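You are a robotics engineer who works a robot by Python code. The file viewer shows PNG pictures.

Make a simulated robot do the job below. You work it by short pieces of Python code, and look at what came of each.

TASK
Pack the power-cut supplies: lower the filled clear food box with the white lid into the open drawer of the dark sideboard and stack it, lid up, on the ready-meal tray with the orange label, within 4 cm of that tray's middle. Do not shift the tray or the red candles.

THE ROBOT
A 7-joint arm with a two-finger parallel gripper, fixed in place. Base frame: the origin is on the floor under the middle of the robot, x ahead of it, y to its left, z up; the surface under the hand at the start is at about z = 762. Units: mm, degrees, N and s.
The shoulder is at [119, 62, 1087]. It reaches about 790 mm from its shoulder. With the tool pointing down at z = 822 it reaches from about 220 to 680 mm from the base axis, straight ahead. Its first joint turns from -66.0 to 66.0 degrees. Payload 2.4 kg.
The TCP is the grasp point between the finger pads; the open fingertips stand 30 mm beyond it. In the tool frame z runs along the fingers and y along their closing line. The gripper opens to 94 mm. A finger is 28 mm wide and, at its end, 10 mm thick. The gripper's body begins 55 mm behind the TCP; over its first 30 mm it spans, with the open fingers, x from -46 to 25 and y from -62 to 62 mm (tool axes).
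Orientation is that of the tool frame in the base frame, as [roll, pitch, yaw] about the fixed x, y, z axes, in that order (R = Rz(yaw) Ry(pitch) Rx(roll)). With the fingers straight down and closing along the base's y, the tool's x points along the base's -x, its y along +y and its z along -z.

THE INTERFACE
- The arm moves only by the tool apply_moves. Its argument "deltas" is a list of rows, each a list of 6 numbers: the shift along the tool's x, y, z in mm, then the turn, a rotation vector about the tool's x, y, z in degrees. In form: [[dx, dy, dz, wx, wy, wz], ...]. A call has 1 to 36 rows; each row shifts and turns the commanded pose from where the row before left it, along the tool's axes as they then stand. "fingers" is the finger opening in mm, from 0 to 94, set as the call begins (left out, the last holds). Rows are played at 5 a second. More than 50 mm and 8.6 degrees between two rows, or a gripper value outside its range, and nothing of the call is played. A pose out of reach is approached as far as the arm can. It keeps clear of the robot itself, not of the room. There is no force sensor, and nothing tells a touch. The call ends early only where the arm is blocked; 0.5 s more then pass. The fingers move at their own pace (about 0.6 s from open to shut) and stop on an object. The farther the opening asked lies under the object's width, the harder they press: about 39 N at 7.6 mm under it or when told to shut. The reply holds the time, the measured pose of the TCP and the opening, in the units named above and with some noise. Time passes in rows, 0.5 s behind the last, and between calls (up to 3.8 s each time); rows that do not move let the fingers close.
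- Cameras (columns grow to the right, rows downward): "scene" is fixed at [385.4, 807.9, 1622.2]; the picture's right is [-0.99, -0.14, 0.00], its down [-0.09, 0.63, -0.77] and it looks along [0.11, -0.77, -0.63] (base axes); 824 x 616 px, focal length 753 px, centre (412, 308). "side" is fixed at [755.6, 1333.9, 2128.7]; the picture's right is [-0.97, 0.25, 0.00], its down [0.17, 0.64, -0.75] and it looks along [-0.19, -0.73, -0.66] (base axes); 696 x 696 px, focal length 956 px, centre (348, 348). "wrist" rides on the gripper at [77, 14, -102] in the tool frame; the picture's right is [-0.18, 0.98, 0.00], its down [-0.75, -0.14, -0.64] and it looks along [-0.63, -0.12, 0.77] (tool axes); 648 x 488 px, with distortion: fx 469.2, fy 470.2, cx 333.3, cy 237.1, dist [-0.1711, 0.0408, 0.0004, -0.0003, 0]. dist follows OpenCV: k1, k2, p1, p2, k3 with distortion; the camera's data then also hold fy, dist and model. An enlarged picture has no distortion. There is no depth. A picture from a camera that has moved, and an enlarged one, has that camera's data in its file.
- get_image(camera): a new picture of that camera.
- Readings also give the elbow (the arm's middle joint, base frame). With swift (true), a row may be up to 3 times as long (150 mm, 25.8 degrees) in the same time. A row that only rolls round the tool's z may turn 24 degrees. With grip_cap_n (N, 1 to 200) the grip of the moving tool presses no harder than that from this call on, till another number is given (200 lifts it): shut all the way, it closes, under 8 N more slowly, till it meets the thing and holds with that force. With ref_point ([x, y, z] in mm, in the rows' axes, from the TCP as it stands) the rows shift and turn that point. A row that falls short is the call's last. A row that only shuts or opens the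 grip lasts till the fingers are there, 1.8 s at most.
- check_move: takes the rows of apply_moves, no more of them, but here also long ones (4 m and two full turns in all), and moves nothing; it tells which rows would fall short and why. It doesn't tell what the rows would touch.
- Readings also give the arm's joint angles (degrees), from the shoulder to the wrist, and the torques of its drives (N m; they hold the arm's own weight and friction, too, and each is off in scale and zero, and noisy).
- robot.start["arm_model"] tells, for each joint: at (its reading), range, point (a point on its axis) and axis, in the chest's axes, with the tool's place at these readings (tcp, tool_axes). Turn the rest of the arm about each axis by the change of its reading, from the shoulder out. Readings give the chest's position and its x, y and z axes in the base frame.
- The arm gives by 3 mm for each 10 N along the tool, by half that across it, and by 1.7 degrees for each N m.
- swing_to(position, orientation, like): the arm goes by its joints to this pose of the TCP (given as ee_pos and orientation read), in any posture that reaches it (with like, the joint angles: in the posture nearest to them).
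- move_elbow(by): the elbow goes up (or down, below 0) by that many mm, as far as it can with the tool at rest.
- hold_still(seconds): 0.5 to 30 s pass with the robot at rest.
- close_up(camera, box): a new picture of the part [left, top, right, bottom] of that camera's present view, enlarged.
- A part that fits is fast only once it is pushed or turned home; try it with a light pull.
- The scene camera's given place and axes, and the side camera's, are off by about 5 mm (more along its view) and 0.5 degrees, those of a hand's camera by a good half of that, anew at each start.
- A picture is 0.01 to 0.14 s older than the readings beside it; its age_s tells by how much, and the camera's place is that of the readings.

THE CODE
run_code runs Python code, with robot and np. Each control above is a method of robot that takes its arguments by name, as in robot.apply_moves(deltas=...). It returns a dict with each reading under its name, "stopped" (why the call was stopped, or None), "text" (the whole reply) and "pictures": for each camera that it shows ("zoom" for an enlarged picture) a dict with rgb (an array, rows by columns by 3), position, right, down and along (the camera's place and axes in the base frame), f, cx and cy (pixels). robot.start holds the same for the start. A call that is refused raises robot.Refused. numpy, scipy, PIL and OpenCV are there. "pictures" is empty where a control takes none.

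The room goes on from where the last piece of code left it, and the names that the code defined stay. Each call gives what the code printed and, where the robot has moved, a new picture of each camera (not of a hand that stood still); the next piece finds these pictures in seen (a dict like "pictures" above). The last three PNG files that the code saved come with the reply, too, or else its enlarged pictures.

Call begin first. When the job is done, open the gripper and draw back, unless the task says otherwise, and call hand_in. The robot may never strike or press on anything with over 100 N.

Request:
begin()

```text
The code runs in /workdir/runs/start0.
time_s: 0.0
ee_pos: [232.5, 294.7, 1306.6]
orientation: [180.0, 0.0, 180.0]
width: 93.9
joint angles: [-27.6, -36.1, -4.3, 80.3, 0.0, 104.0, 63.7]
joint torques: [-0.01, -0.21, -4.0, -4.1, 0.0, 0.02, -0.03]
elbow: [122.7, 66.6, 1413.0]
chest position: [0.3, -0.1, 1119.9]
chest axes: [[1.0, 0.0004, 0.0], [-0.0004, 1.0, 0.0], [0.0, 0.0, 1.0]]
at 0 s; pictures: scene, wrist, side
```

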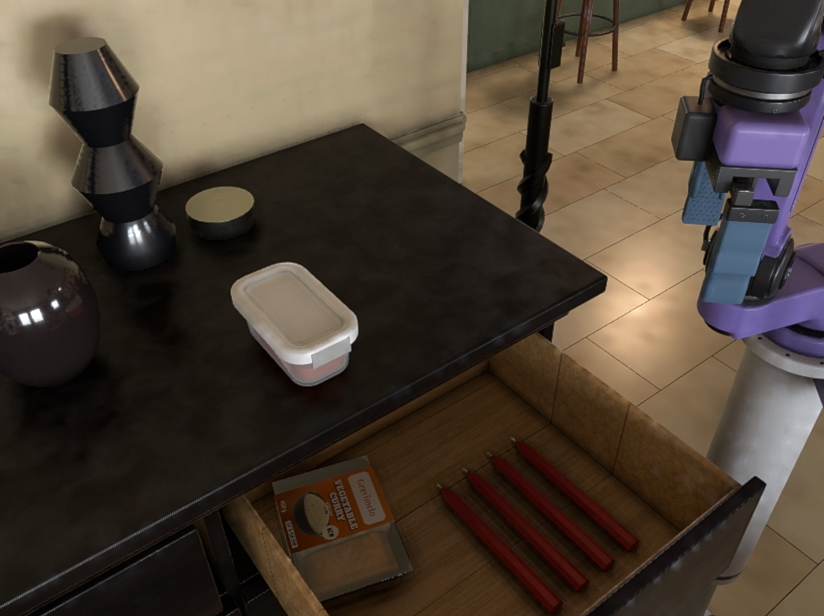

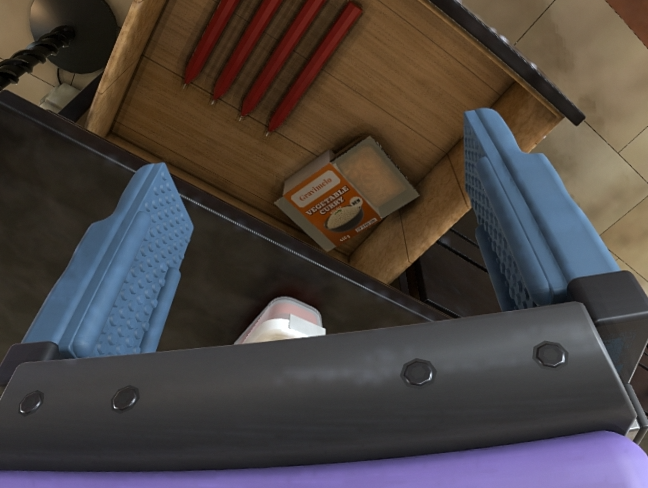

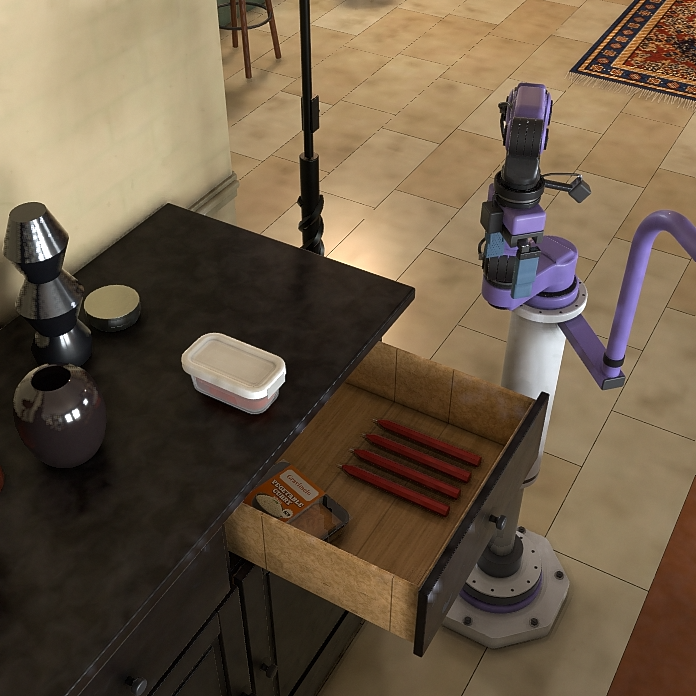

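```python
import json
print({k:v for k,v in robot.start.items() if k not in ('pictures',)})
for c,p in robot.start['pictures'].items():
    print(c,{k:(v if k!='rgb' else v.shape) for k,v in p.items()})
from PIL import Image
r=robot.close_up(camera='scene',box=[200,230,400,410]); z1=r['pictures']['zoom']; Image.fromarray(z1['rgb']).save('z1.png')
print({k:(v if k!='rgb' else v.shape) for k,v in z1.items()})
r=robot.close_up(camera='scene',box=[220,416,440,616]); z2=r['pictures']['zoom']; Image.fromarray(z2['rgb']).save('z2.png')
r=robot.close_up(camera='side',box=[160,310,310,440]); z3=r['pictures']['zoom']; Image.fromarray(z3['rgb']).save('z3.png')
```

```text
{'stopped': None, 'text': 'time_s: 0.0\nee_pos: [232.5, 294.7, 1306.6]\norientation: [180.0, 0.0, 180.0]\nwidth: 93.9\njoint angles: [-27.6, -36.1, -4.3, 80.3, 0.0, 104.0, 63.7]\njoint torques: [-0.01, -0.21, -4.0, -4.1, 0.0, 0.02, -0.03]\nelbow: [122.7, 66.6, 1413.0]\nchest position: [0.3, -0.1, 1119.9]\nchest axes: [[1.0, 0.0004, 0.0], [-0.0004, 1.0, 0.0], [0.0, 0.0, 1.0]]', 'time_s': 0.0, 'ee_pos': [232.5, 294.7, 1306.6], 'orientation': [180.0, 0.0, 180.0], 'width': 93.9, 'joint angles': [-27.6, -36.1, -4.3, 80.3, 0.0, 104.0, 63.7], 'joint torques': [-0.01, -0.21, -4.0, -4.1, 0.0, 0.02, -0.03], 'elbow': [122.7, 66.6, 1413.0], 'chest position': [0.3, -0.1, 1119.9], 'chest axes': [[1.0, 0.0004, 0.0], [-0.0004, 1.0, 0.0], [0.0, 0.0, 1.0]], 'arm_model': {'at': [-27.62, -36.13, -4.32, 80.32, 0.0, 104.01, 63.74], 'range': [[-64.0, 64.0], [-129.0, 129.0], [-84.0, 118.0], [2.0, 147.0], [-164.0, 164.0], [-115.0, 115.0], [-172.0, 172.0]], 'point': [[0.0, 0.0, -113.0], [118.7, 62.1, -33.0], [118.7, 62.1, 0.0], [120.7, 66.2, 292.4], [154.8, 135.3, 338.9], [233.2, 294.3, 383.1], [233.2, 294.3, 320.1]], 'axis': [[0.0, 0.0,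 -1.0], [0.0, 0.0, -1.0], [-0.8969, 0.4422, 0.0], [-0.8969, 0.4422, 0.0], [0.4291, 0.8703, 0.2419], [-0.8969, 0.4422, 0.0], [0.0, -0.0001, -1.0]], 'slides': [False, False, False, False, False, False, False], 'tcp': [233.2, 294.3, 185.1], 'tool_axes': [[-1.0, -0.0004, 0.0], [-0.0004, 1.0, -0.0001], [0.0, -0.0001, -1.0]]}}
scene {'position': array([ 385.4,  807.9, 1622.2]), 'right': array([-0.9896, -0.1436,  0.    ]), 'down': array([-0.0908,  0.626 , -0.7745]), 'along': array([ 0.1112, -0.7665, -0.6325]), 'f': 753.3, 'cx': 412.0, 'cy': 308.0, 'age_s': 0.089, 'rgb': (616, 824, 3)}
wrist {'position': array([ 155.5,  308.6, 1406.5]), 'right': array([ 0.1824,  0.9832, -0.001 ]), 'down': array([ 0.755 , -0.1394,  0.6408]), 'along': array([ 0.6299, -0.1177, -0.7677]), 'f': 469.2, 'cx': 333.3, 'cy': 237.1, 'fy': 470.2, 'dist': array([-0.1711,  0.0408,  0.0004, -0.0003,  0.    ]), 'model': 'radial', 'age_s': 0.096, 'rgb': (488, 648, 3)}
side {'position': array([ 755.6, 1333.9, 2128.7]), 'right': array([-0.9674,  0.2531,  0.    ]), 'down': array([ 0.1668,  0.6374, -0.7523]), 'along': array([-0.1904, -0.7278, -0.6588]), 'f': 956.1, 'cx': 348.0, 'cy': 348.0, 'age_s': 0.092, 'rgb': (696, 696, 3)}
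{'position': array([ 385.4,  807.9, 1622.2]), 'right': array([-0.9896, -0.1436,  0.    ]), 'down': array([-0.0908,  0.626 , -0.7745]), 'along': array([ 0.1112, -0.7665, -0.6325]), 'f': 2577.9, 'cx': 795.3, 'cy': 266.9, 'age_s': 0.089, 'rgb': (616, 824, 3)}
at 0 s; pictures: z1.png, z2.png, z3.png
```

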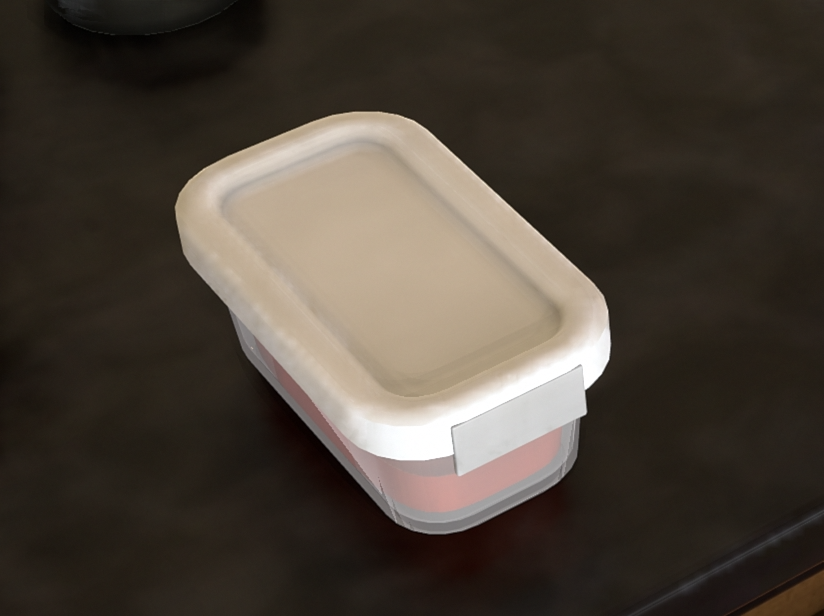

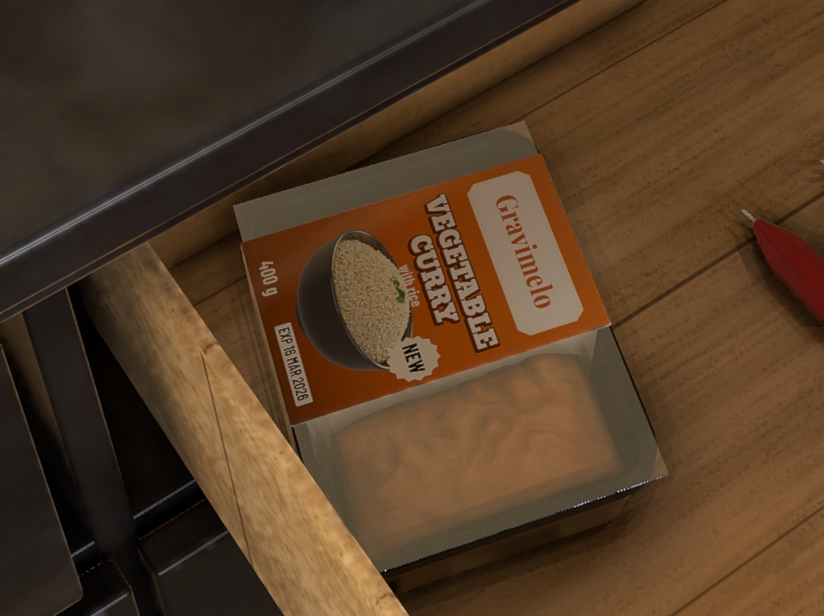

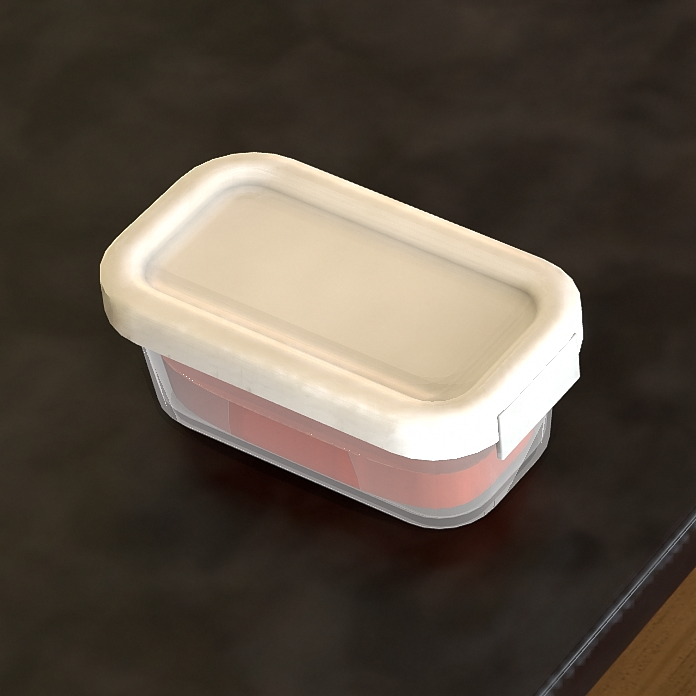

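```python
import cv2
from scipy.spatial.transform import Rotation as Rot
np.set_printoptions(precision=1,suppress=True,linewidth=150)
def ray(p,u,v):
    if 'dist' in p and p['dist'] is not None:
        K=np.array([[p['f'],0,p['cx']],[0,p.get('fy',p['f']),p['cy']],[0,0,1]])
        x,y=cv2.undistortPointsIter(np.array([[[u,v]]],float),K,np.array(p['dist']),None,None,(3,100,1e-9))[0,0]
    else:
        x=(u-p['cx'])/p['f'];y=(v-p['cy'])/p.get('fy',p['f'])
    d=x*np.array(p['right'])+y*np.array(p['down'])+np.array(p['along'])
    return np.array(p['position'],float),d/np.linalg.norm(d)
def tri(*obs):
    A=np.zeros((3,3));b=np.zeros(3);rs=[ray(*o) for o in obs]
    for o,d in rs:
        M=np.eye(3)-np.outer(d,d);A+=M;b+=M@o
    X=np.linalg.solve(A,b)
    return X,np.array([np.linalg.norm(np.cross(X-o,d)) for o,d in rs])
def onz(p,u,v,z):
    o,d=ray(p,u,v);return o+d*(z-o[2])/d[2]
def proj(p,X):
    X=np.atleast_2d(X)-np.array(p['position']);c=np.stack([X@p['right'],X@p['down'],X@p['along']],1)
    K=np.array([[p['f'],0,p['cx']],[0,p.get('fy',p['f']),p['cy']],[0,0,1]])
    d=np.array(p['dist']) if 'dist' in p else np.zeros(5)
    return cv2.projectPoints(c,np.zeros(3),np.zeros(3),K,d)[0][:,0]
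S=robot.start['pictures'];sc,sd,wr=S['scene'],S['side'],S['wrist']
print('top corner near',tri((sc,606,279),(sd,415,289)))
print('top corner far',tri((sc,362,124),(sd,168,203)))
print('clip TL',tri((z1,452,427),(z3,497,415)))
print('clip BL',tri((z1,458,476),(z3,502,460)))
print('clip TR',tri((z1,582,365),(z3,576,335)))
print('clip BR',tri((z1,587,413),(z3,580,377)))
print('candle1 tip',tri((sc,437,484),(sd,338,465),(wr,266,136)))
print('candle4 tip',tri((sc,512,438),(sd,373,420),(wr,183,88)))
print('drawer front top corner',tri((sc,756,476),(sd,544,392)))
r=robot.close_up(camera='side',box=[220,440,370,590]); z4=r['pictures']['zoom']; Image.fromarray(z4['rgb']).save('z1.png')
r=robot.close_up(camera='wrist',box=[250,110,450,290]); z5=r['pictures']['zoom']; Image.fromarray(z5['rgb']).save('z2.png')
```

```text
top corner near (array([ 224.9, -145.7,  923.8]), array([3.5, 3.5]))
top corner far (array([ 682.1, -540.1,  961.9]), array([3.4, 3.4]))
clip TL (array([ 594. ,  184.2, 1025.1]), array([1.4, 1.4]))
clip BL (array([ 593.5,  185.2, 1003.2]), array([1.6, 1.6]))
clip TR (array([ 557.3,  145.3, 1022.4]), array([0.3, 0.3]))
clip BR (array([ 556.6,  145.1, 1000.2]), array([0.8, 0.8]))
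candle1 tip (array([458.3, 147.9, 765.7]), array([12.8,  6.9,  6.8]))
candle4 tip (array([359.5,  48.7, 764.7]), array([14.2,  8.5,  6.4]))
drawer front top corner (array([ -6.6,  48. , 744.3]), array([4.5, 4.5]))
at 0 s; pictures: z1.png, z2.png
```

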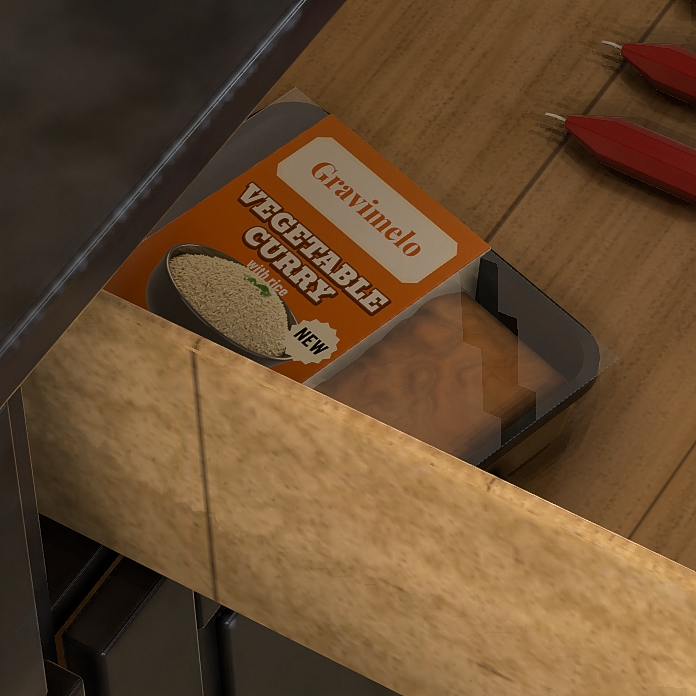

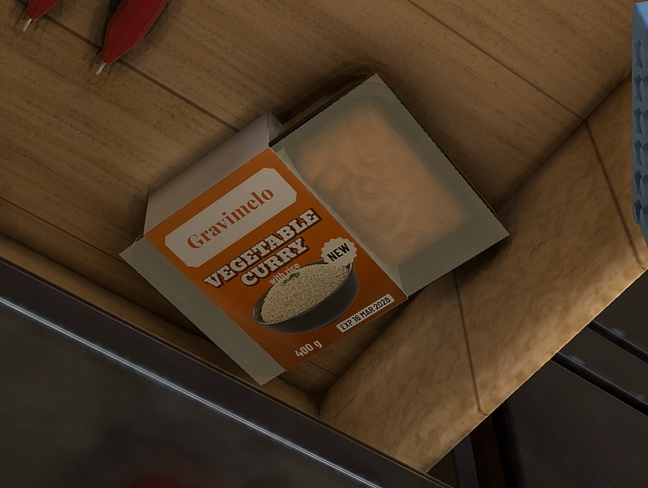

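```python
print('label TL', tri((z2,542,154),(z4,331,113),(z5,144,236)), tri((z2,542,154),(z5,144,236)), tri((z4,331,113),(z5,144,236)))
print('label TR', tri((z2,611,325),(z4,491,247),(z5,270,147)), tri((z2,611,325),(z5,270,147)), tri((z4,491,247),(z5,270,147)))
print('label BL', tri((z2,242,244),(z5,285,370)))
print('label BR', tri((z2,291,425),(z5,408,297)))
print('film c1', tri((z2,525,121),(z5,119,254)))
print('film c2', tri((z2,668,476),(z5,376,73)))
print('film c3', tri((z2,234,206),(z5,262,386)))
print('film c4', onz(z5,510,235,800))
print('clip TR?',tri((z1,582,365),(z3,576,335),(wr,290,314)))
for u,v in [(606,279),(362,124),(0,590),(220,485),(400,390)]:
    print(u,v,[onz(sc,u,v,z) for z in (930,960)])
```

```text
label TL (array([548.4, 154.7, 799.2]), array([13.3,  7.3,  6.9])) (array([537.8, 163. , 815.6]), array([8.1, 8.1])) (array([556.1, 153.8, 798.8]), array([0.9, 0.9]))
label TR (array([503.1, 238.8, 799.3]), array([13.1,  7.2,  6.6])) (array([494.5, 244.4, 813.1]), array([8.4, 8.4])) (array([510.5, 237.9, 798.9]), array([0.5, 0.5]))
label BL (array([657. , 223.4, 809.4]), array([8.6, 8.6]))
label BR (array([613.1, 306.1, 809.9]), array([8.4, 8.4]))
film c1 (array([548.7, 145.1, 814.3]), array([7.8, 7.8]))
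film c2 (array([462.5, 307. , 809.5]), array([8.8, 8.8]))
film c3 (array([664.7, 207.2, 812.9]), array([8.4, 8.4]))
film c4 [594.7 365.8 800. ]
clip TR? (array([ 555.6,  178.2, 1049.5]), array([6.7, 7.4, 5.1]))
606 279 [array([ 224.4, -142.6,  930. ]), array([ 231.4, -101.4,  960. ])]
362 124 [array([ 696.2, -612.8,  930. ]), array([ 682.7, -551.2,  960. ])]
0 590 [array([849.5, 467.5, 930. ]), array([829.4, 482.3, 960. ])]
220 485 [array([676.1, 312.6, 930. ]), array([663.5, 334.1, 960. ])]
400 390 [array([498.5, 135.7, 930. ]), array([493.6, 164.9, 960. ])]
at 0 s; pictures: none, as the robot has not moved
```

```python
def RofO(o): return Rot.from_euler('xyz',o,degrees=True).as_matrix()
state={'p':np.array(robot.start['ee_pos']),'R':RofO(robot.start['orientation'])}
cmd={'p':state['p'].copy(),'R':state['R'].copy()}
def toolR(yaw,tilt=0,side=0):
    # yaw: direction (deg) of tool y in base; tilt>0: the fingers point toward -x_tool(horizontal), the hand leans to +x side
    y=np.array([np.cos(np.radians(yaw)),np.sin(np.radians(yaw)),0]);z=np.array([0,0,-1.]);x=np.cross(y,z)
    R=np.stack([x,y,z],1)
    return R@Rot.from_euler('y',-tilt,degrees=True).as_matrix()@Rot.from_euler('x',side,degrees=True).as_matrix()
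def rows_to(p0,R0,p1,R1,step=25,astep=5):
    rv=Rot.from_matrix(R0.T@R1).as_rotvec()
    n=int(max(1,np.ceil(np.linalg.norm(p1-p0)/step),np.ceil(np.degrees(np.linalg.norm(rv))/astep)))
    rows=[];R=R0.copy()
    for i in range(n):
        rows.append(list(R.T@((p1-p0)/n))+list(np.degrees(rv/n)))
        R=R@Rot.from_rotvec(rv/n).as_matrix()
    return [[float(a) for a in r] for r in rows]
def upd(r):
    state['p']=np.array(r['ee_pos']);state['R']=RofO(r['orientation']);state['r']=r
def brief(r):
    print('t',r['time_s'],'pos',r['ee_pos'],'ori',r['orientation'],'w',r['width'],'stop',r['stopped'],'\n  q',r['joint angles'],'tau',r['joint torques'],'elbow',r['elbow'])
def goto(p,R=None,step=25,astep=5,verbose=True,**kw):
    p=np.array(p,float);R=cmd['R'] if R is None else R
    rows=rows_to(cmd['p'],cmd['R'],p,R,step,astep)
    for i in range(0,len(rows),36):
        r=robot.apply_moves(deltas=rows[i:i+36],**kw);upd(r)
        if r['stopped']: print('STOPPED',r['text']);break
    cmd['p']=p.copy();cmd['R']=R.copy()
    if verbose: brief(r);print('  err',state['p']-p,np.degrees(Rot.from_matrix(state['R']@R.T).as_rotvec()))
    return r
def chk(*poses):
    p0,R0=cmd['p'],cmd['R'];rows=[]
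    for p,R in poses:
        p=np.array(p,float);rows+=rows_to(p0,R0,p,R,1e4,1e4);p0,R0=p,R
    return robot.check_move(deltas=rows)['text']
print(toolR(45,30))
print(chk(([430,280,1250],toolR(45,0))))
print(chk(([430,280,1250],toolR(45,0)),([560,160,1200],toolR(45,0))))
print(chk(([430,280,1250],toolR(45,0)),([620,115,1100],toolR(45,30)),([620,115,1000],toolR(45,30)),([620,115,1100],toolR(45,30)),([500,330,1100],toolR(45,30)),([500,330,860],toolR(45,30)),([570,260,850],toolR(45,30))))
# lid outline
for pt in [(176,205),(240,150),(370,112),(420,125),(605,295),(590,350),(420,425),(340,400)]:
    print(pt,onz(z1,*pt,1028))
```

```text
[[-0.6  0.7  0.4]
 [ 0.6  0.7 -0.4]
 [-0.5  0.  -0.9]]
every row is in reach
every row is in reach
every row is in reach
(176, 205) [ 725.2   84.8 1028. ]
(240, 150) [ 712.1   48.  1028. ]
(370, 112) [ 669.3   16.5 1028. ]
(420, 125) [ 647.6   22.1 1028. ]
(605, 295) [ 555.3  113.5 1028. ]
(590, 350) [ 554.5  143.7 1028. ]
(420, 425) [ 603.6  189.9 1028. ]
(340, 400) [ 633.9  181.6 1028. ]
at 0 s; pictures: scene, wrist, side
```

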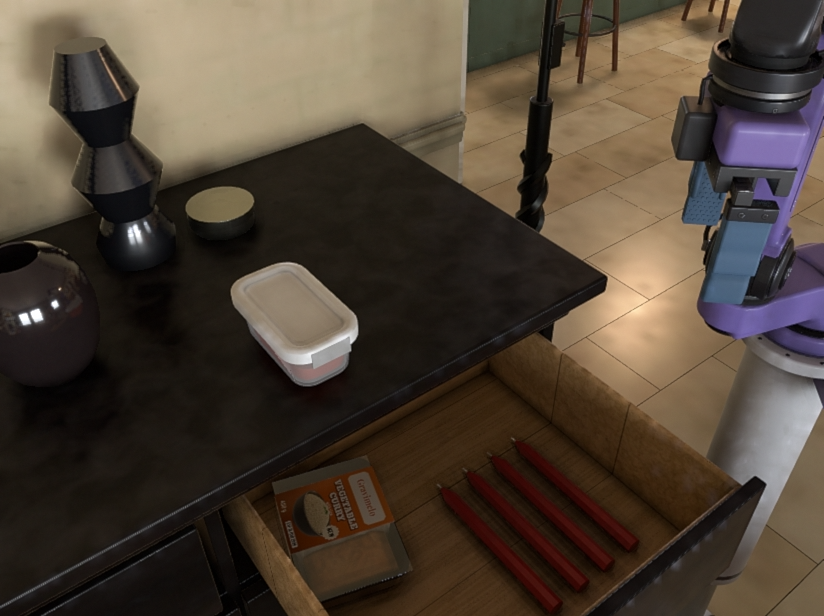

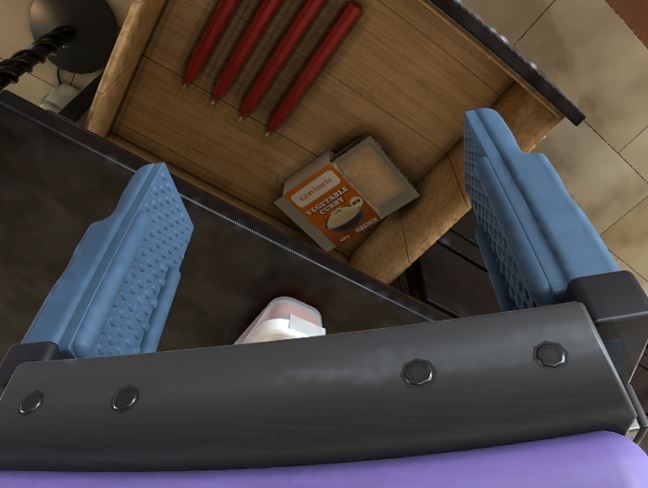

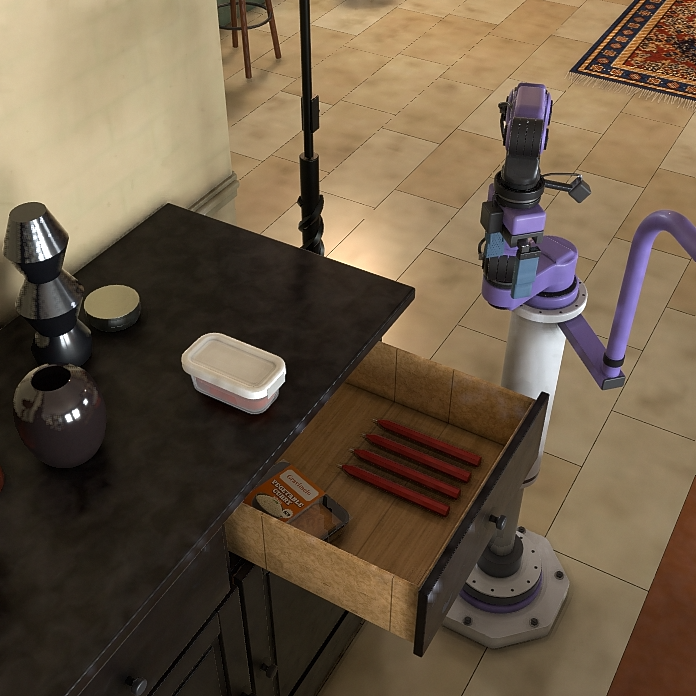

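```python
views={'w0':wr}
def snap(name,cam='wrist'):
    robot.hold_still(seconds=0.6)
    r=robot.get_image(camera=cam);p=r['pictures'][cam];p=dict(p);upd(r);p['ee']=(np.array(r['ee_pos']),RofO(r['orientation']));views[name]=p
    Image.fromarray(p['rgb']).save(name+'.png');return p
goto([430,290,1250],toolR(45,0))
snap('w1')
goto([560,170,1180],toolR(45,0))
snap('w2')
```

```text
t 2.3 pos [430.1, 288.5, 1247.7] ori [-180.0, 0.0, 134.7] w 93.9 stop None 
  q [-21.2, -17.1, 20.4, 61.8, 0.0, 97.8, 83.5] tau [-0.29, -0.19, -7.58, -3.88, -0.07, -0.09, -0.01] elbow [224.1, 126.0, 1384.1]
  err [ 0.1 -1.5 -2.3] [-0.   0.  -0.3]
Traceback (most recent call last):
  File "code5", line 8, in <module>
    snap('w1')
    ~~~~^^^^^^
  File "code5", line 5, in snap
    r=robot.get_image(camera=cam);p=r['pictures'][cam];p=dict(p);upd(r);p['ee']=(np.array(r['ee_pos']),RofO(r['orientation']));views[name]=p
                                                                 ~~~^^^
  File "code4", line 19, in upd
    state['p']=np.array(r['ee_pos']);state['R']=RofO(r['orientation']);state['r']=r
                        ~^^^^^^^^^^
KeyError: 'ee_pos'
at 3 s; pictures: scene, wrist, side
```

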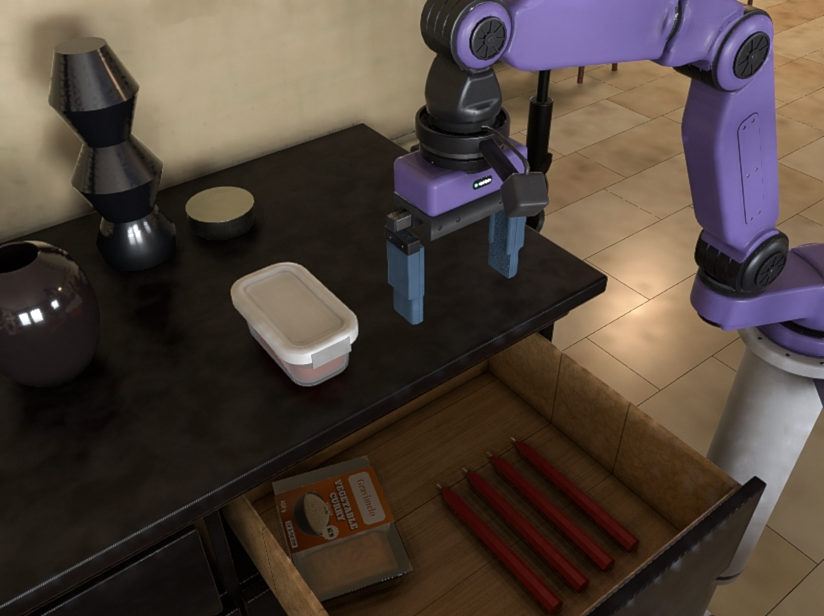

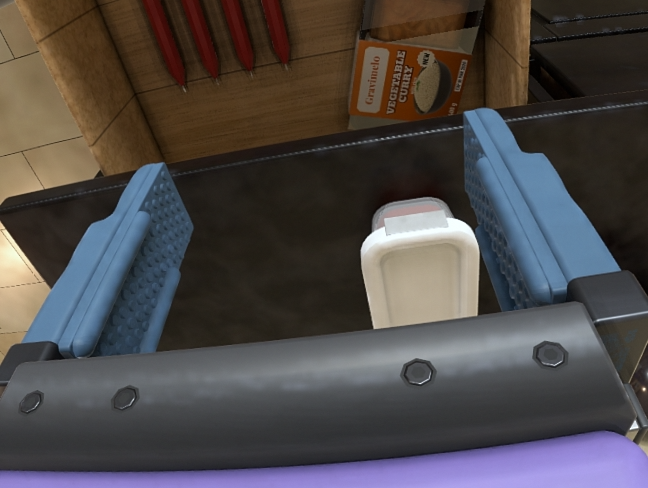

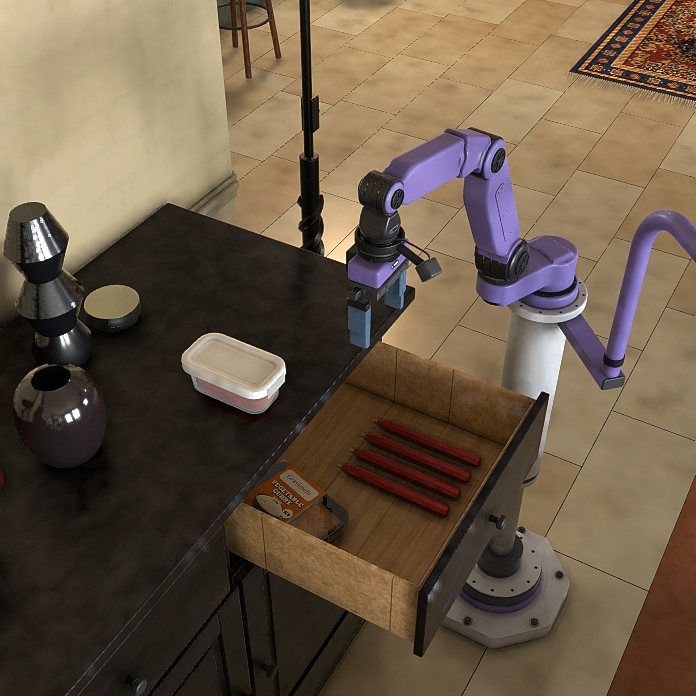

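```python
def snap(name,cam='wrist',box=None,hold=True):
    if hold: upd(robot.hold_still(seconds=0.6))
    if box is None: p=robot.get_image(camera=cam)['pictures'][cam]
    else: p=robot.close_up(camera=cam,box=box)['pictures']['zoom']
    p=dict(p);p['ee']=(state['p'].copy(),state['R'].copy());views[name]=p
    Image.fromarray(p['rgb']).save(name+'.png');return p
snap('w1');snap('w1z',box=[330,170,510,340],hold=False)
goto([560,170,1180],toolR(45,0))
snap('w2');snap('w2z',box=[190,60,500,340],hold=False)
```

```text
t 5.5 pos [559.2, 170.2, 1178.5] ori [-179.9, 0.1, 135.0] w 93.9 stop None 
  q [-9.4, -9.7, 33.9, 55.6, 0.0, 90.6, 64.1] tau [0.11, -0.31, -9.18, -4.08, -0.1, -0.06, 0.02] elbow [306.7, 80.9, 1345.4]
  err [-0.8  0.2 -1.5] [-0.1  0.  -0. ]
at 6 s; pictures: scene, wrist, side, w1z.png, w2.png, w2z.png
```

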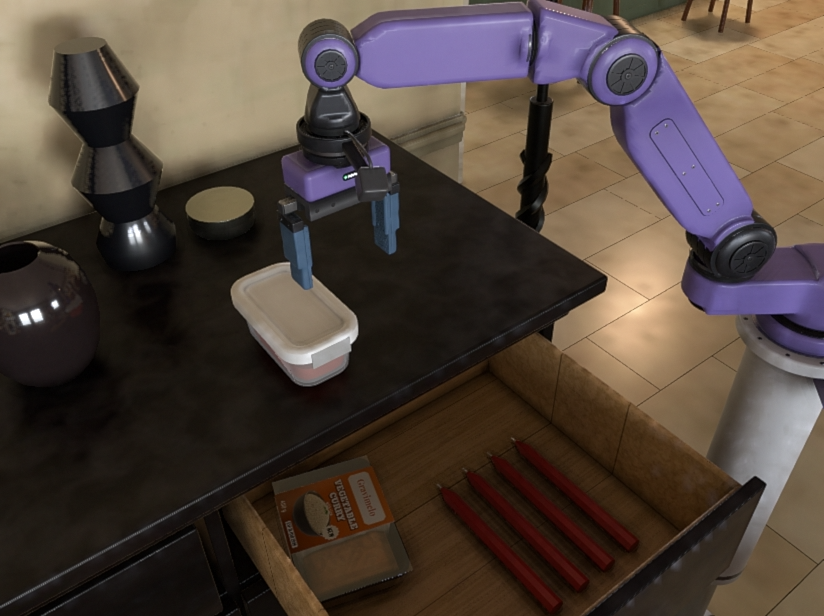

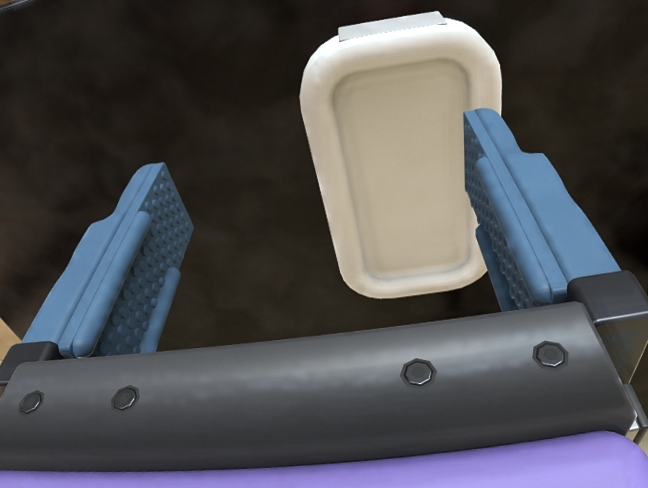

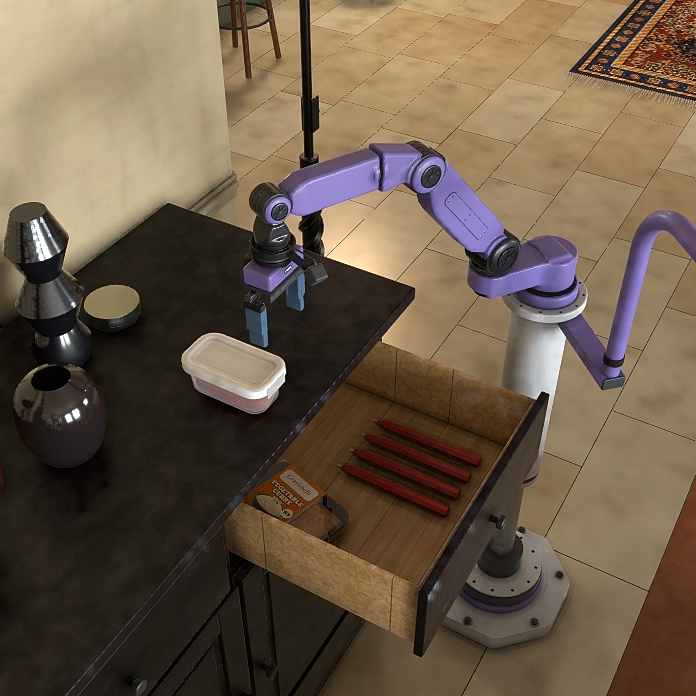

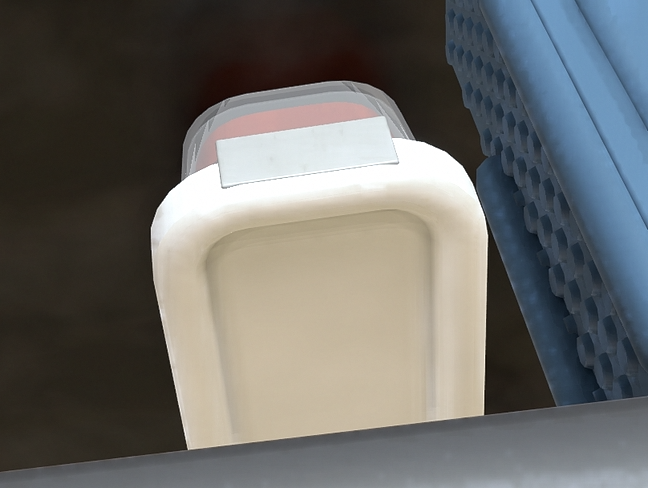

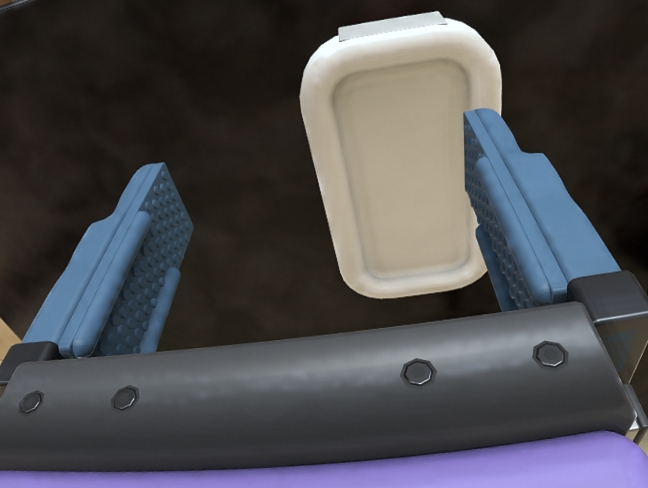

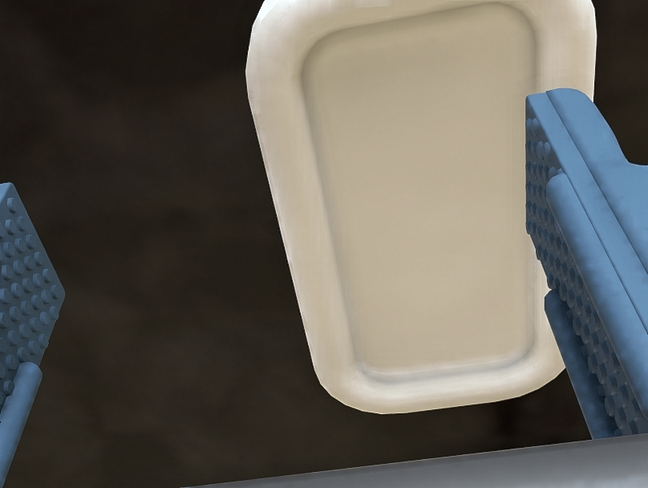

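```python
snap('w2z2',box=[310,0,470,120],hold=False)
w1z=views['w1z'];w2=views['w2']
print('clip top A',tri((w1z,221,188),(w2,339,41)), tri((w1z,221,188),(w2,339,41),(z3,576,335)))
print('clip top B',tri((w1z,399,163),(w2,447,24)), tri((w1z,399,163),(w2,447,24),(z3,497,415)))
print('clip bot A',tri((w1z,216,140),(w2,338,28)))
print('clip bot B',tri((w1z,385,116),(w2,438,12)))
goto([577,193,1180],toolR(45,0))
snap('w3');snap('w3z',box=[200,0,480,330],hold=False)
```

```text
clip top A (array([ 552.6,  185.1, 1067.3]), array([1.4, 1.4])) (array([ 559.3,  179.4, 1054. ]), array([3. , 4.7, 3.6]))
clip top B (array([ 587.2,  219.5, 1067.9]), array([0.9, 0.9])) (array([ 595.1,  215.8, 1055.9]), array([2.5, 4.4, 3.5]))
clip bot A (array([ 552.7,  185.1, 1045.4]), array([1.1, 1.1]))
clip bot B (array([ 587.3,  219.6, 1046.2]), array([0.9, 0.9]))
t 6.9 pos [576.4, 193.0, 1177.0] ori [-180.0, 0.0, 134.9] w 93.9 stop None 
  q [-12.0, -8.4, 41.1, 43.0, -0.1, 95.9, 65.5] tau [-0.23, 0.03, -9.68, -4.09, -0.05, 0.0, -0.02] elbow [326.4, 98.5, 1322.9]
  err [-0.6  0.  -3. ] [-0.   0.  -0.1]
at 7 s; pictures: scene, wrist, side, w2z2.png, w3.png, w3z.png
```

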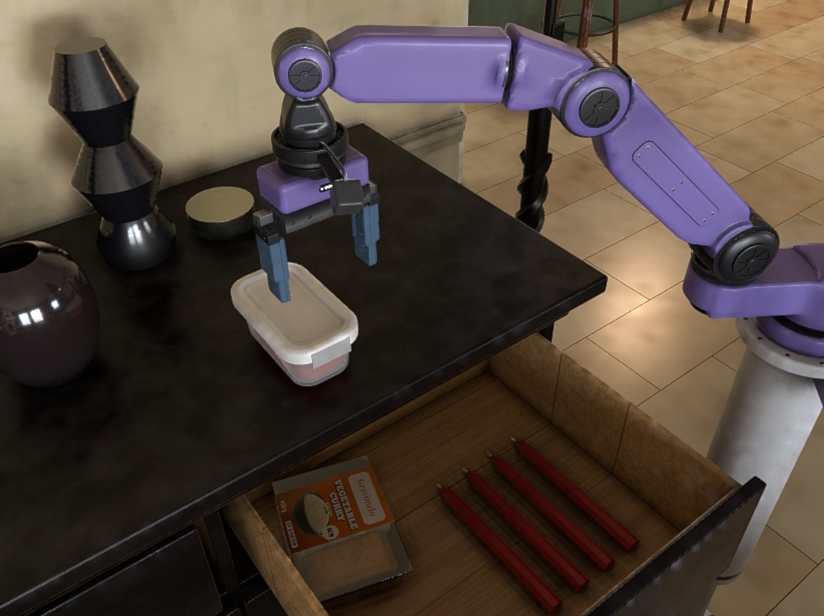

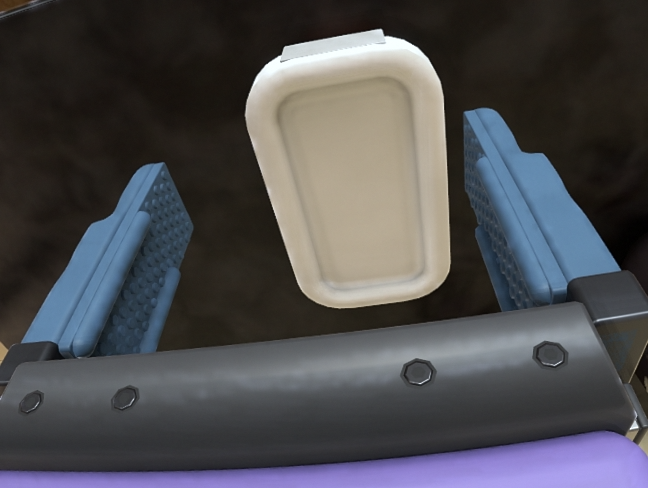

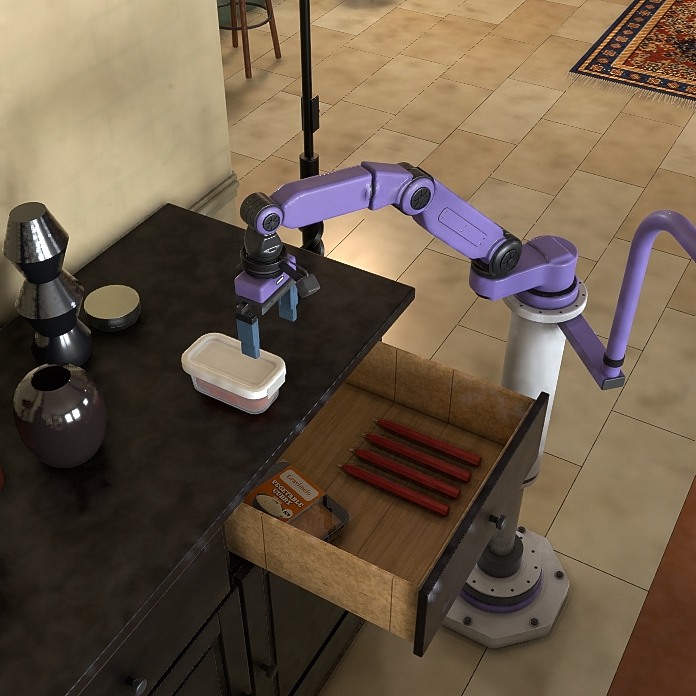

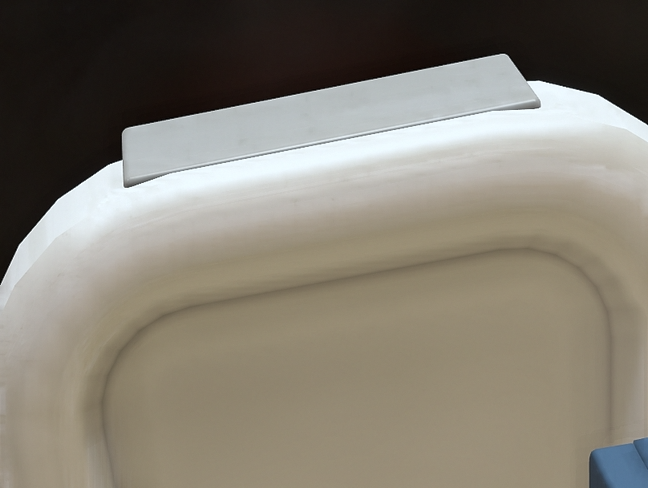

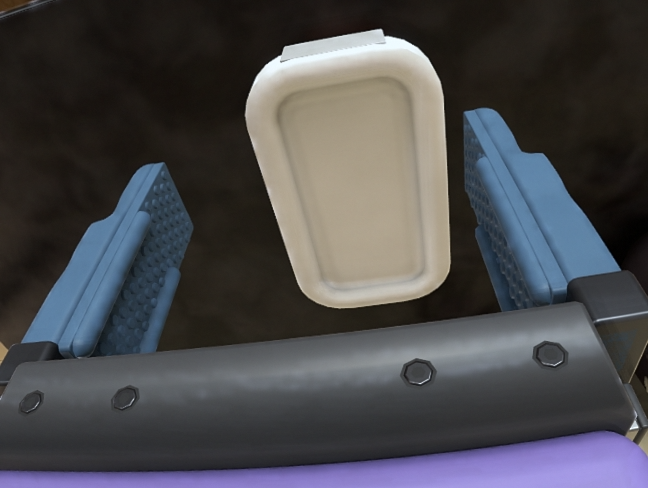

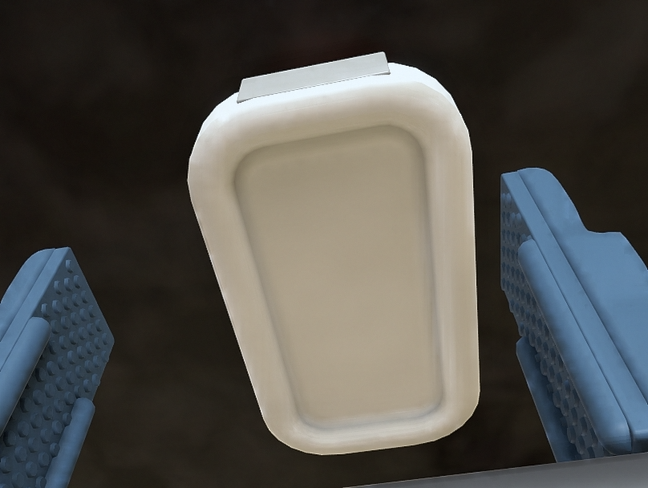

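```python
w3z=views['w3z'];w2z2=views['w2z2']
print('clip top A',tri((w1z,221,188),(w2z2,124,186),(w3z,238,101)))
print('clip top B',tri((w1z,399,163),(w2z2,541,106),(w3z,390,73)))
print('clip bot A',tri((w1z,216,140),(w2z2,122,129),(w3z,242,79)))
print('clip bot B',tri((w1z,385,116),(w2z2,507,53),(w3z,385,52)))
e=np.array([np.cos(np.pi/4),np.sin(np.pi/4),0]);n=np.array([-e[1],e[0],0])
def en(X): X=np.array(X);return np.stack([X@e,X@n,X[...,2]],-1)
def fen(a,b,z): return a*e+b*n+np.array([0,0,z])
g=w3z['rgb'].astype(float)
mask=((g[...,0]>105)&(g[...,0]>g[...,2]-15)).astype(np.uint8)
nl,lab=cv2.connectedComponents(mask);m=(lab==lab[250,330]).astype(np.uint8)
c=max(cv2.findContours(m,cv2.RETR_EXTERNAL,cv2.CHAIN_APPROX_NONE)[0],key=len)[:,0]
for z in (1060,1065,1070):
    P=en(np.array([onz(w3z,u,v,z) for u,v in c]))
    print(z,cv2.minAreaRect(P[:,:2].astype(np.float32)))
print(en(np.array(w3z['position'])))
```

```text
clip top A (array([ 554. ,  183.8, 1064.9]), array([1.6, 1.3, 0.8]))
clip top B (array([ 588.7,  218.8, 1066.1]), array([1.2, 1.3, 0.8]))
clip bot A (array([ 553.6,  184.4, 1043.9]), array([1.2, 1.4, 0.8]))
clip bot B (array([ 588.4,  219.2, 1044.8]), array([1.3, 1.3, 1. ]))
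1060 ((545.5250244140625, -349.34405517578125), (184.2236328125, 101.52975463867188), 89.87498474121094)
1065 ((545.8441162109375, -345.8190002441406), (180.02920532226562, 99.21812438964844), 89.87491607666016)
1070 ((546.1630859375, -342.2939758300781), (175.83462524414062, 96.90640258789062), 89.87494659423828)
[ 559.5 -194.5 1279.6]
at 7 s; pictures: none, as the robot has not moved
```

```python
print(chk((fen(545,-130,1180),toolR(45,20)),(fen(540,-130,1100),toolR(45,45))))
goto(fen(545,-130,1180),toolR(45,20))
snap('w4');snap('w4z',box=[230,100,450,330],hold=False)
goto(fen(540,-130,1090),toolR(45,40))
snap('w5');snap('w5z',box=[230,100,450,330],hold=False)
```

```text
every row is in reach
t 9.0 pos [479.6, 294.2, 1178.2] ori [179.9, 20.2, 134.9] w 93.9 stop None 
  q [-23.9, -19.2, 26.2, 70.7, -20.3, 82.9, 90.7] tau [-0.38, -0.64, -7.95, -4.15, -0.45, -0.07, 0.01] elbow [235.3, 158.9, 1370.8]
  err [ 2.3  0.8 -1.8] [-0.1 -0.2 -0.1]
t 11.1 pos [475.0, 289.6, 1088.2] ori [179.9, 40.0, 134.9] w 93.9 stop None 
  q [-26.6, -23.8, 30.7, 90.5, -43.1, 69.7, 114.9] tau [-0.21, -0.38, -8.14, -3.61, -0.72, 0.38, 0.01] elbow [228.6, 189.5, 1355.9]
  err [ 1.2 -0.3 -1.8] [ 0.1 -0.1 -0. ]
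at 12 s; pictures: scene, wrist, side, w4z.png, w5.png, w5z.png
```

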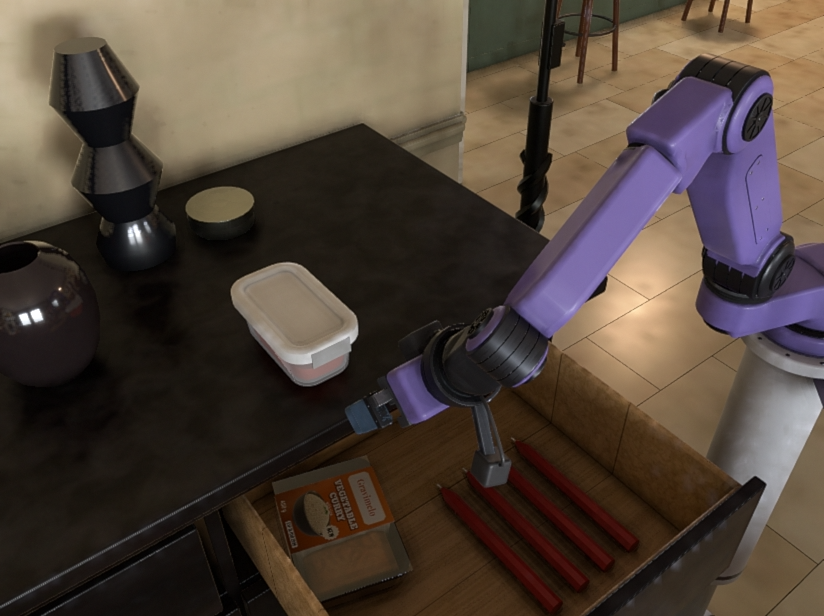

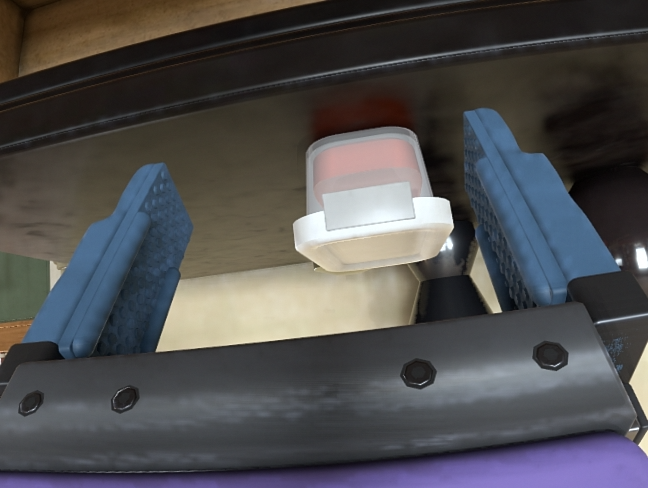

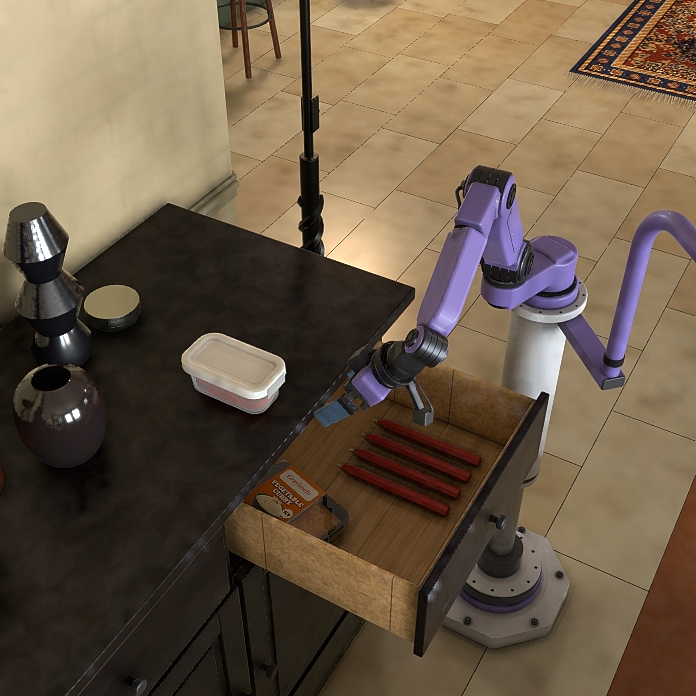

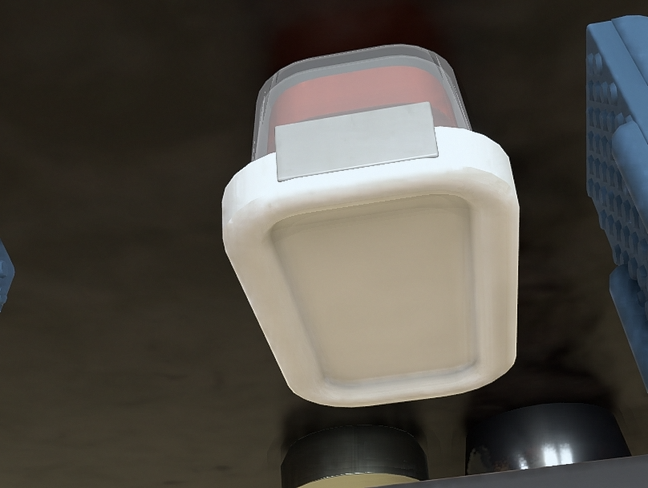

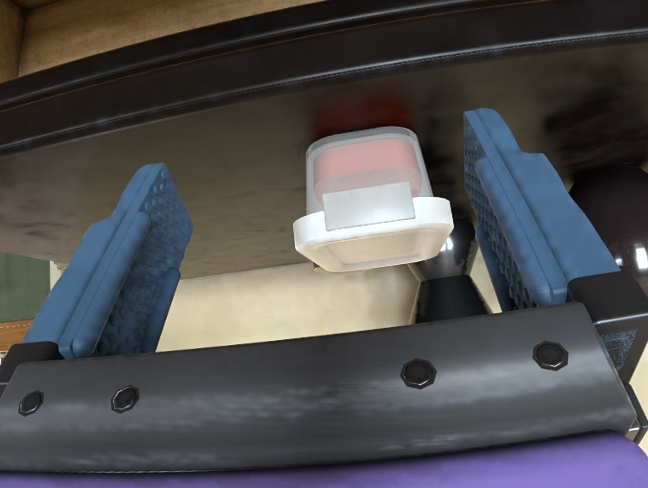

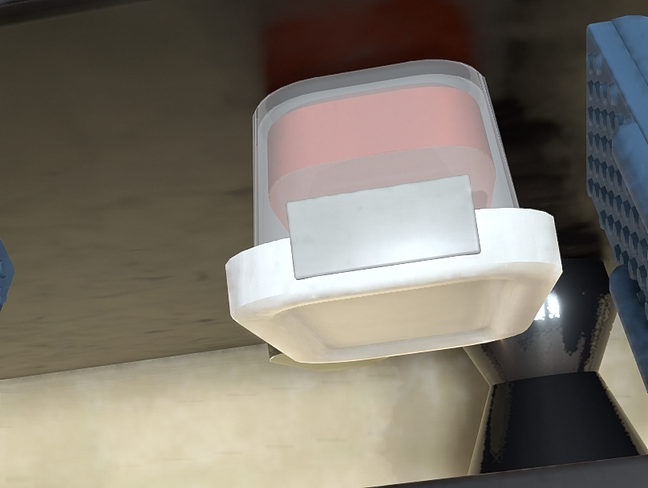

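```python
w4z=views['w4z'];w5z=views['w5z']
obs={'tA':[(w1z,221,188),(w2z2,124,186),(w3z,238,101),(w4z,277,181),(w5z,295,279)],
'tB':[(w1z,399,163),(w2z2,541,106),(w3z,390,73),(w4z,439,156),(w5z,481,253)],
'bA':[(w1z,216,140),(w2z2,122,129),(w3z,242,79),(w4z,275,126),(w5z,287,202)],
'bB':[(w1z,385,116),(w2z2,507,53),(w3z,385,52),(w4z,430,101),(w5z,469,175)]}
for k,o in obs.items():
    X,res=tri(*o);print(k,en(X),res)
def onn(p,u,v,nn):
    o,d=ray(p,u,v);return o+d*(nn-o@n)/(d@n)
print('cam',en(np.array(w5z['position'])))
for nm,(u,v) in dict(lidL_bot=(225,264),lidL_top=(231,315),lidR_bot=(553,215),lidR_top=(562,268),bodyL_top=(254,245),bodyL_bot=(253,115),bodyR_top=(519,207),bodyR_bot=(484,78),bottom=(370,68)).items():
    print(nm,[en(onn(w5z,u,v,nn)) for nn in (-275,-285,-295)])
```

```text
tA [ 521.4 -261.1 1065.9] [1.2 1.6 1.3 1.1 0.6]
tB [ 570.7 -261.3 1066.3] [1.  1.4 1.1 1.1 0.4]
bA [ 521.6 -260.7 1044.6] [0.9 1.6 1.1 0.9 0.4]
bB [ 570.8 -260.9 1044.9] [1.  1.5 1.3 1.1 0.3]
cam [ 555.2   -6.1 1118.3]
lidL_bot [array([ 499.5, -275. , 1056.2]), array([ 497.4, -285. , 1053.9]), array([ 495.3, -295. , 1051.6])]
lidL_top [array([ 499.7, -275. , 1071.2]), array([ 497.6, -285. , 1069.5]), array([ 495.5, -295. , 1067.7])]
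lidR_bot [array([ 592.7, -275. , 1056.2]), array([ 594.1, -285. , 1053.9]), array([ 595.5, -295. , 1051.6])]
lidR_top [array([ 592.7, -275. , 1071.3]), array([ 594.1, -285. , 1069.5]), array([ 595.5, -295. , 1067.8])]
bodyL_top [array([ 508.5, -275. , 1051.9]), array([ 506.8, -285. , 1049.5]), array([ 505., -295., 1047.])]
bodyL_bot [array([ 512.5, -275. , 1013. ]), array([ 511. , -285. , 1009.1]), array([ 509.4, -295. , 1005.1])]
bodyR_top [array([ 584. , -275. , 1052.5]), array([ 585.1, -285. , 1050.1]), array([ 586.1, -295. , 1047.6])]
bodyR_bot [array([ 580.2, -275. , 1013.5]), array([ 581.1, -285. , 1009.6]), array([ 582.1, -295. , 1005.7])]
bottom [array([ 548.4, -275. , 1004.7]), array([ 548.2, -285. , 1000.4]), array([ 547.9, -295. ,  996.2])]
at 12 s; pictures: none, as the robot has not moved
```

```python
print(chk((fen(560,-20,1100),toolR(45,0)),(fen(420,-20,1100),toolR(45,0))))
goto(fen(570,-30,1090),toolR(45,0))
snap('w6');snap('w6z',box=[200,100,480,330],hold=False)
snap('g1',cam='scene',box=[330,250,650,560],hold=False)
```

```text
every row is in reach
t 13.8 pos [426.1, 382.4, 1087.8] ori [-179.8, -0.1, 135.1] w 93.9 stop None 
  q [-25.9, -20.7, 33.4, 75.6, 0.1, 71.1, 91.5] tau [0.26, 0.02, -8.81, -3.99, 0.08, -0.08, -0.06] elbow [248.5, 191.2, 1348.6]
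  err [ 1.8  0.6 -2.2] [-0.1  0.2  0.1]
at 14 s; pictures: scene, wrist, side, w6.png, w6z.png, g1.png
```

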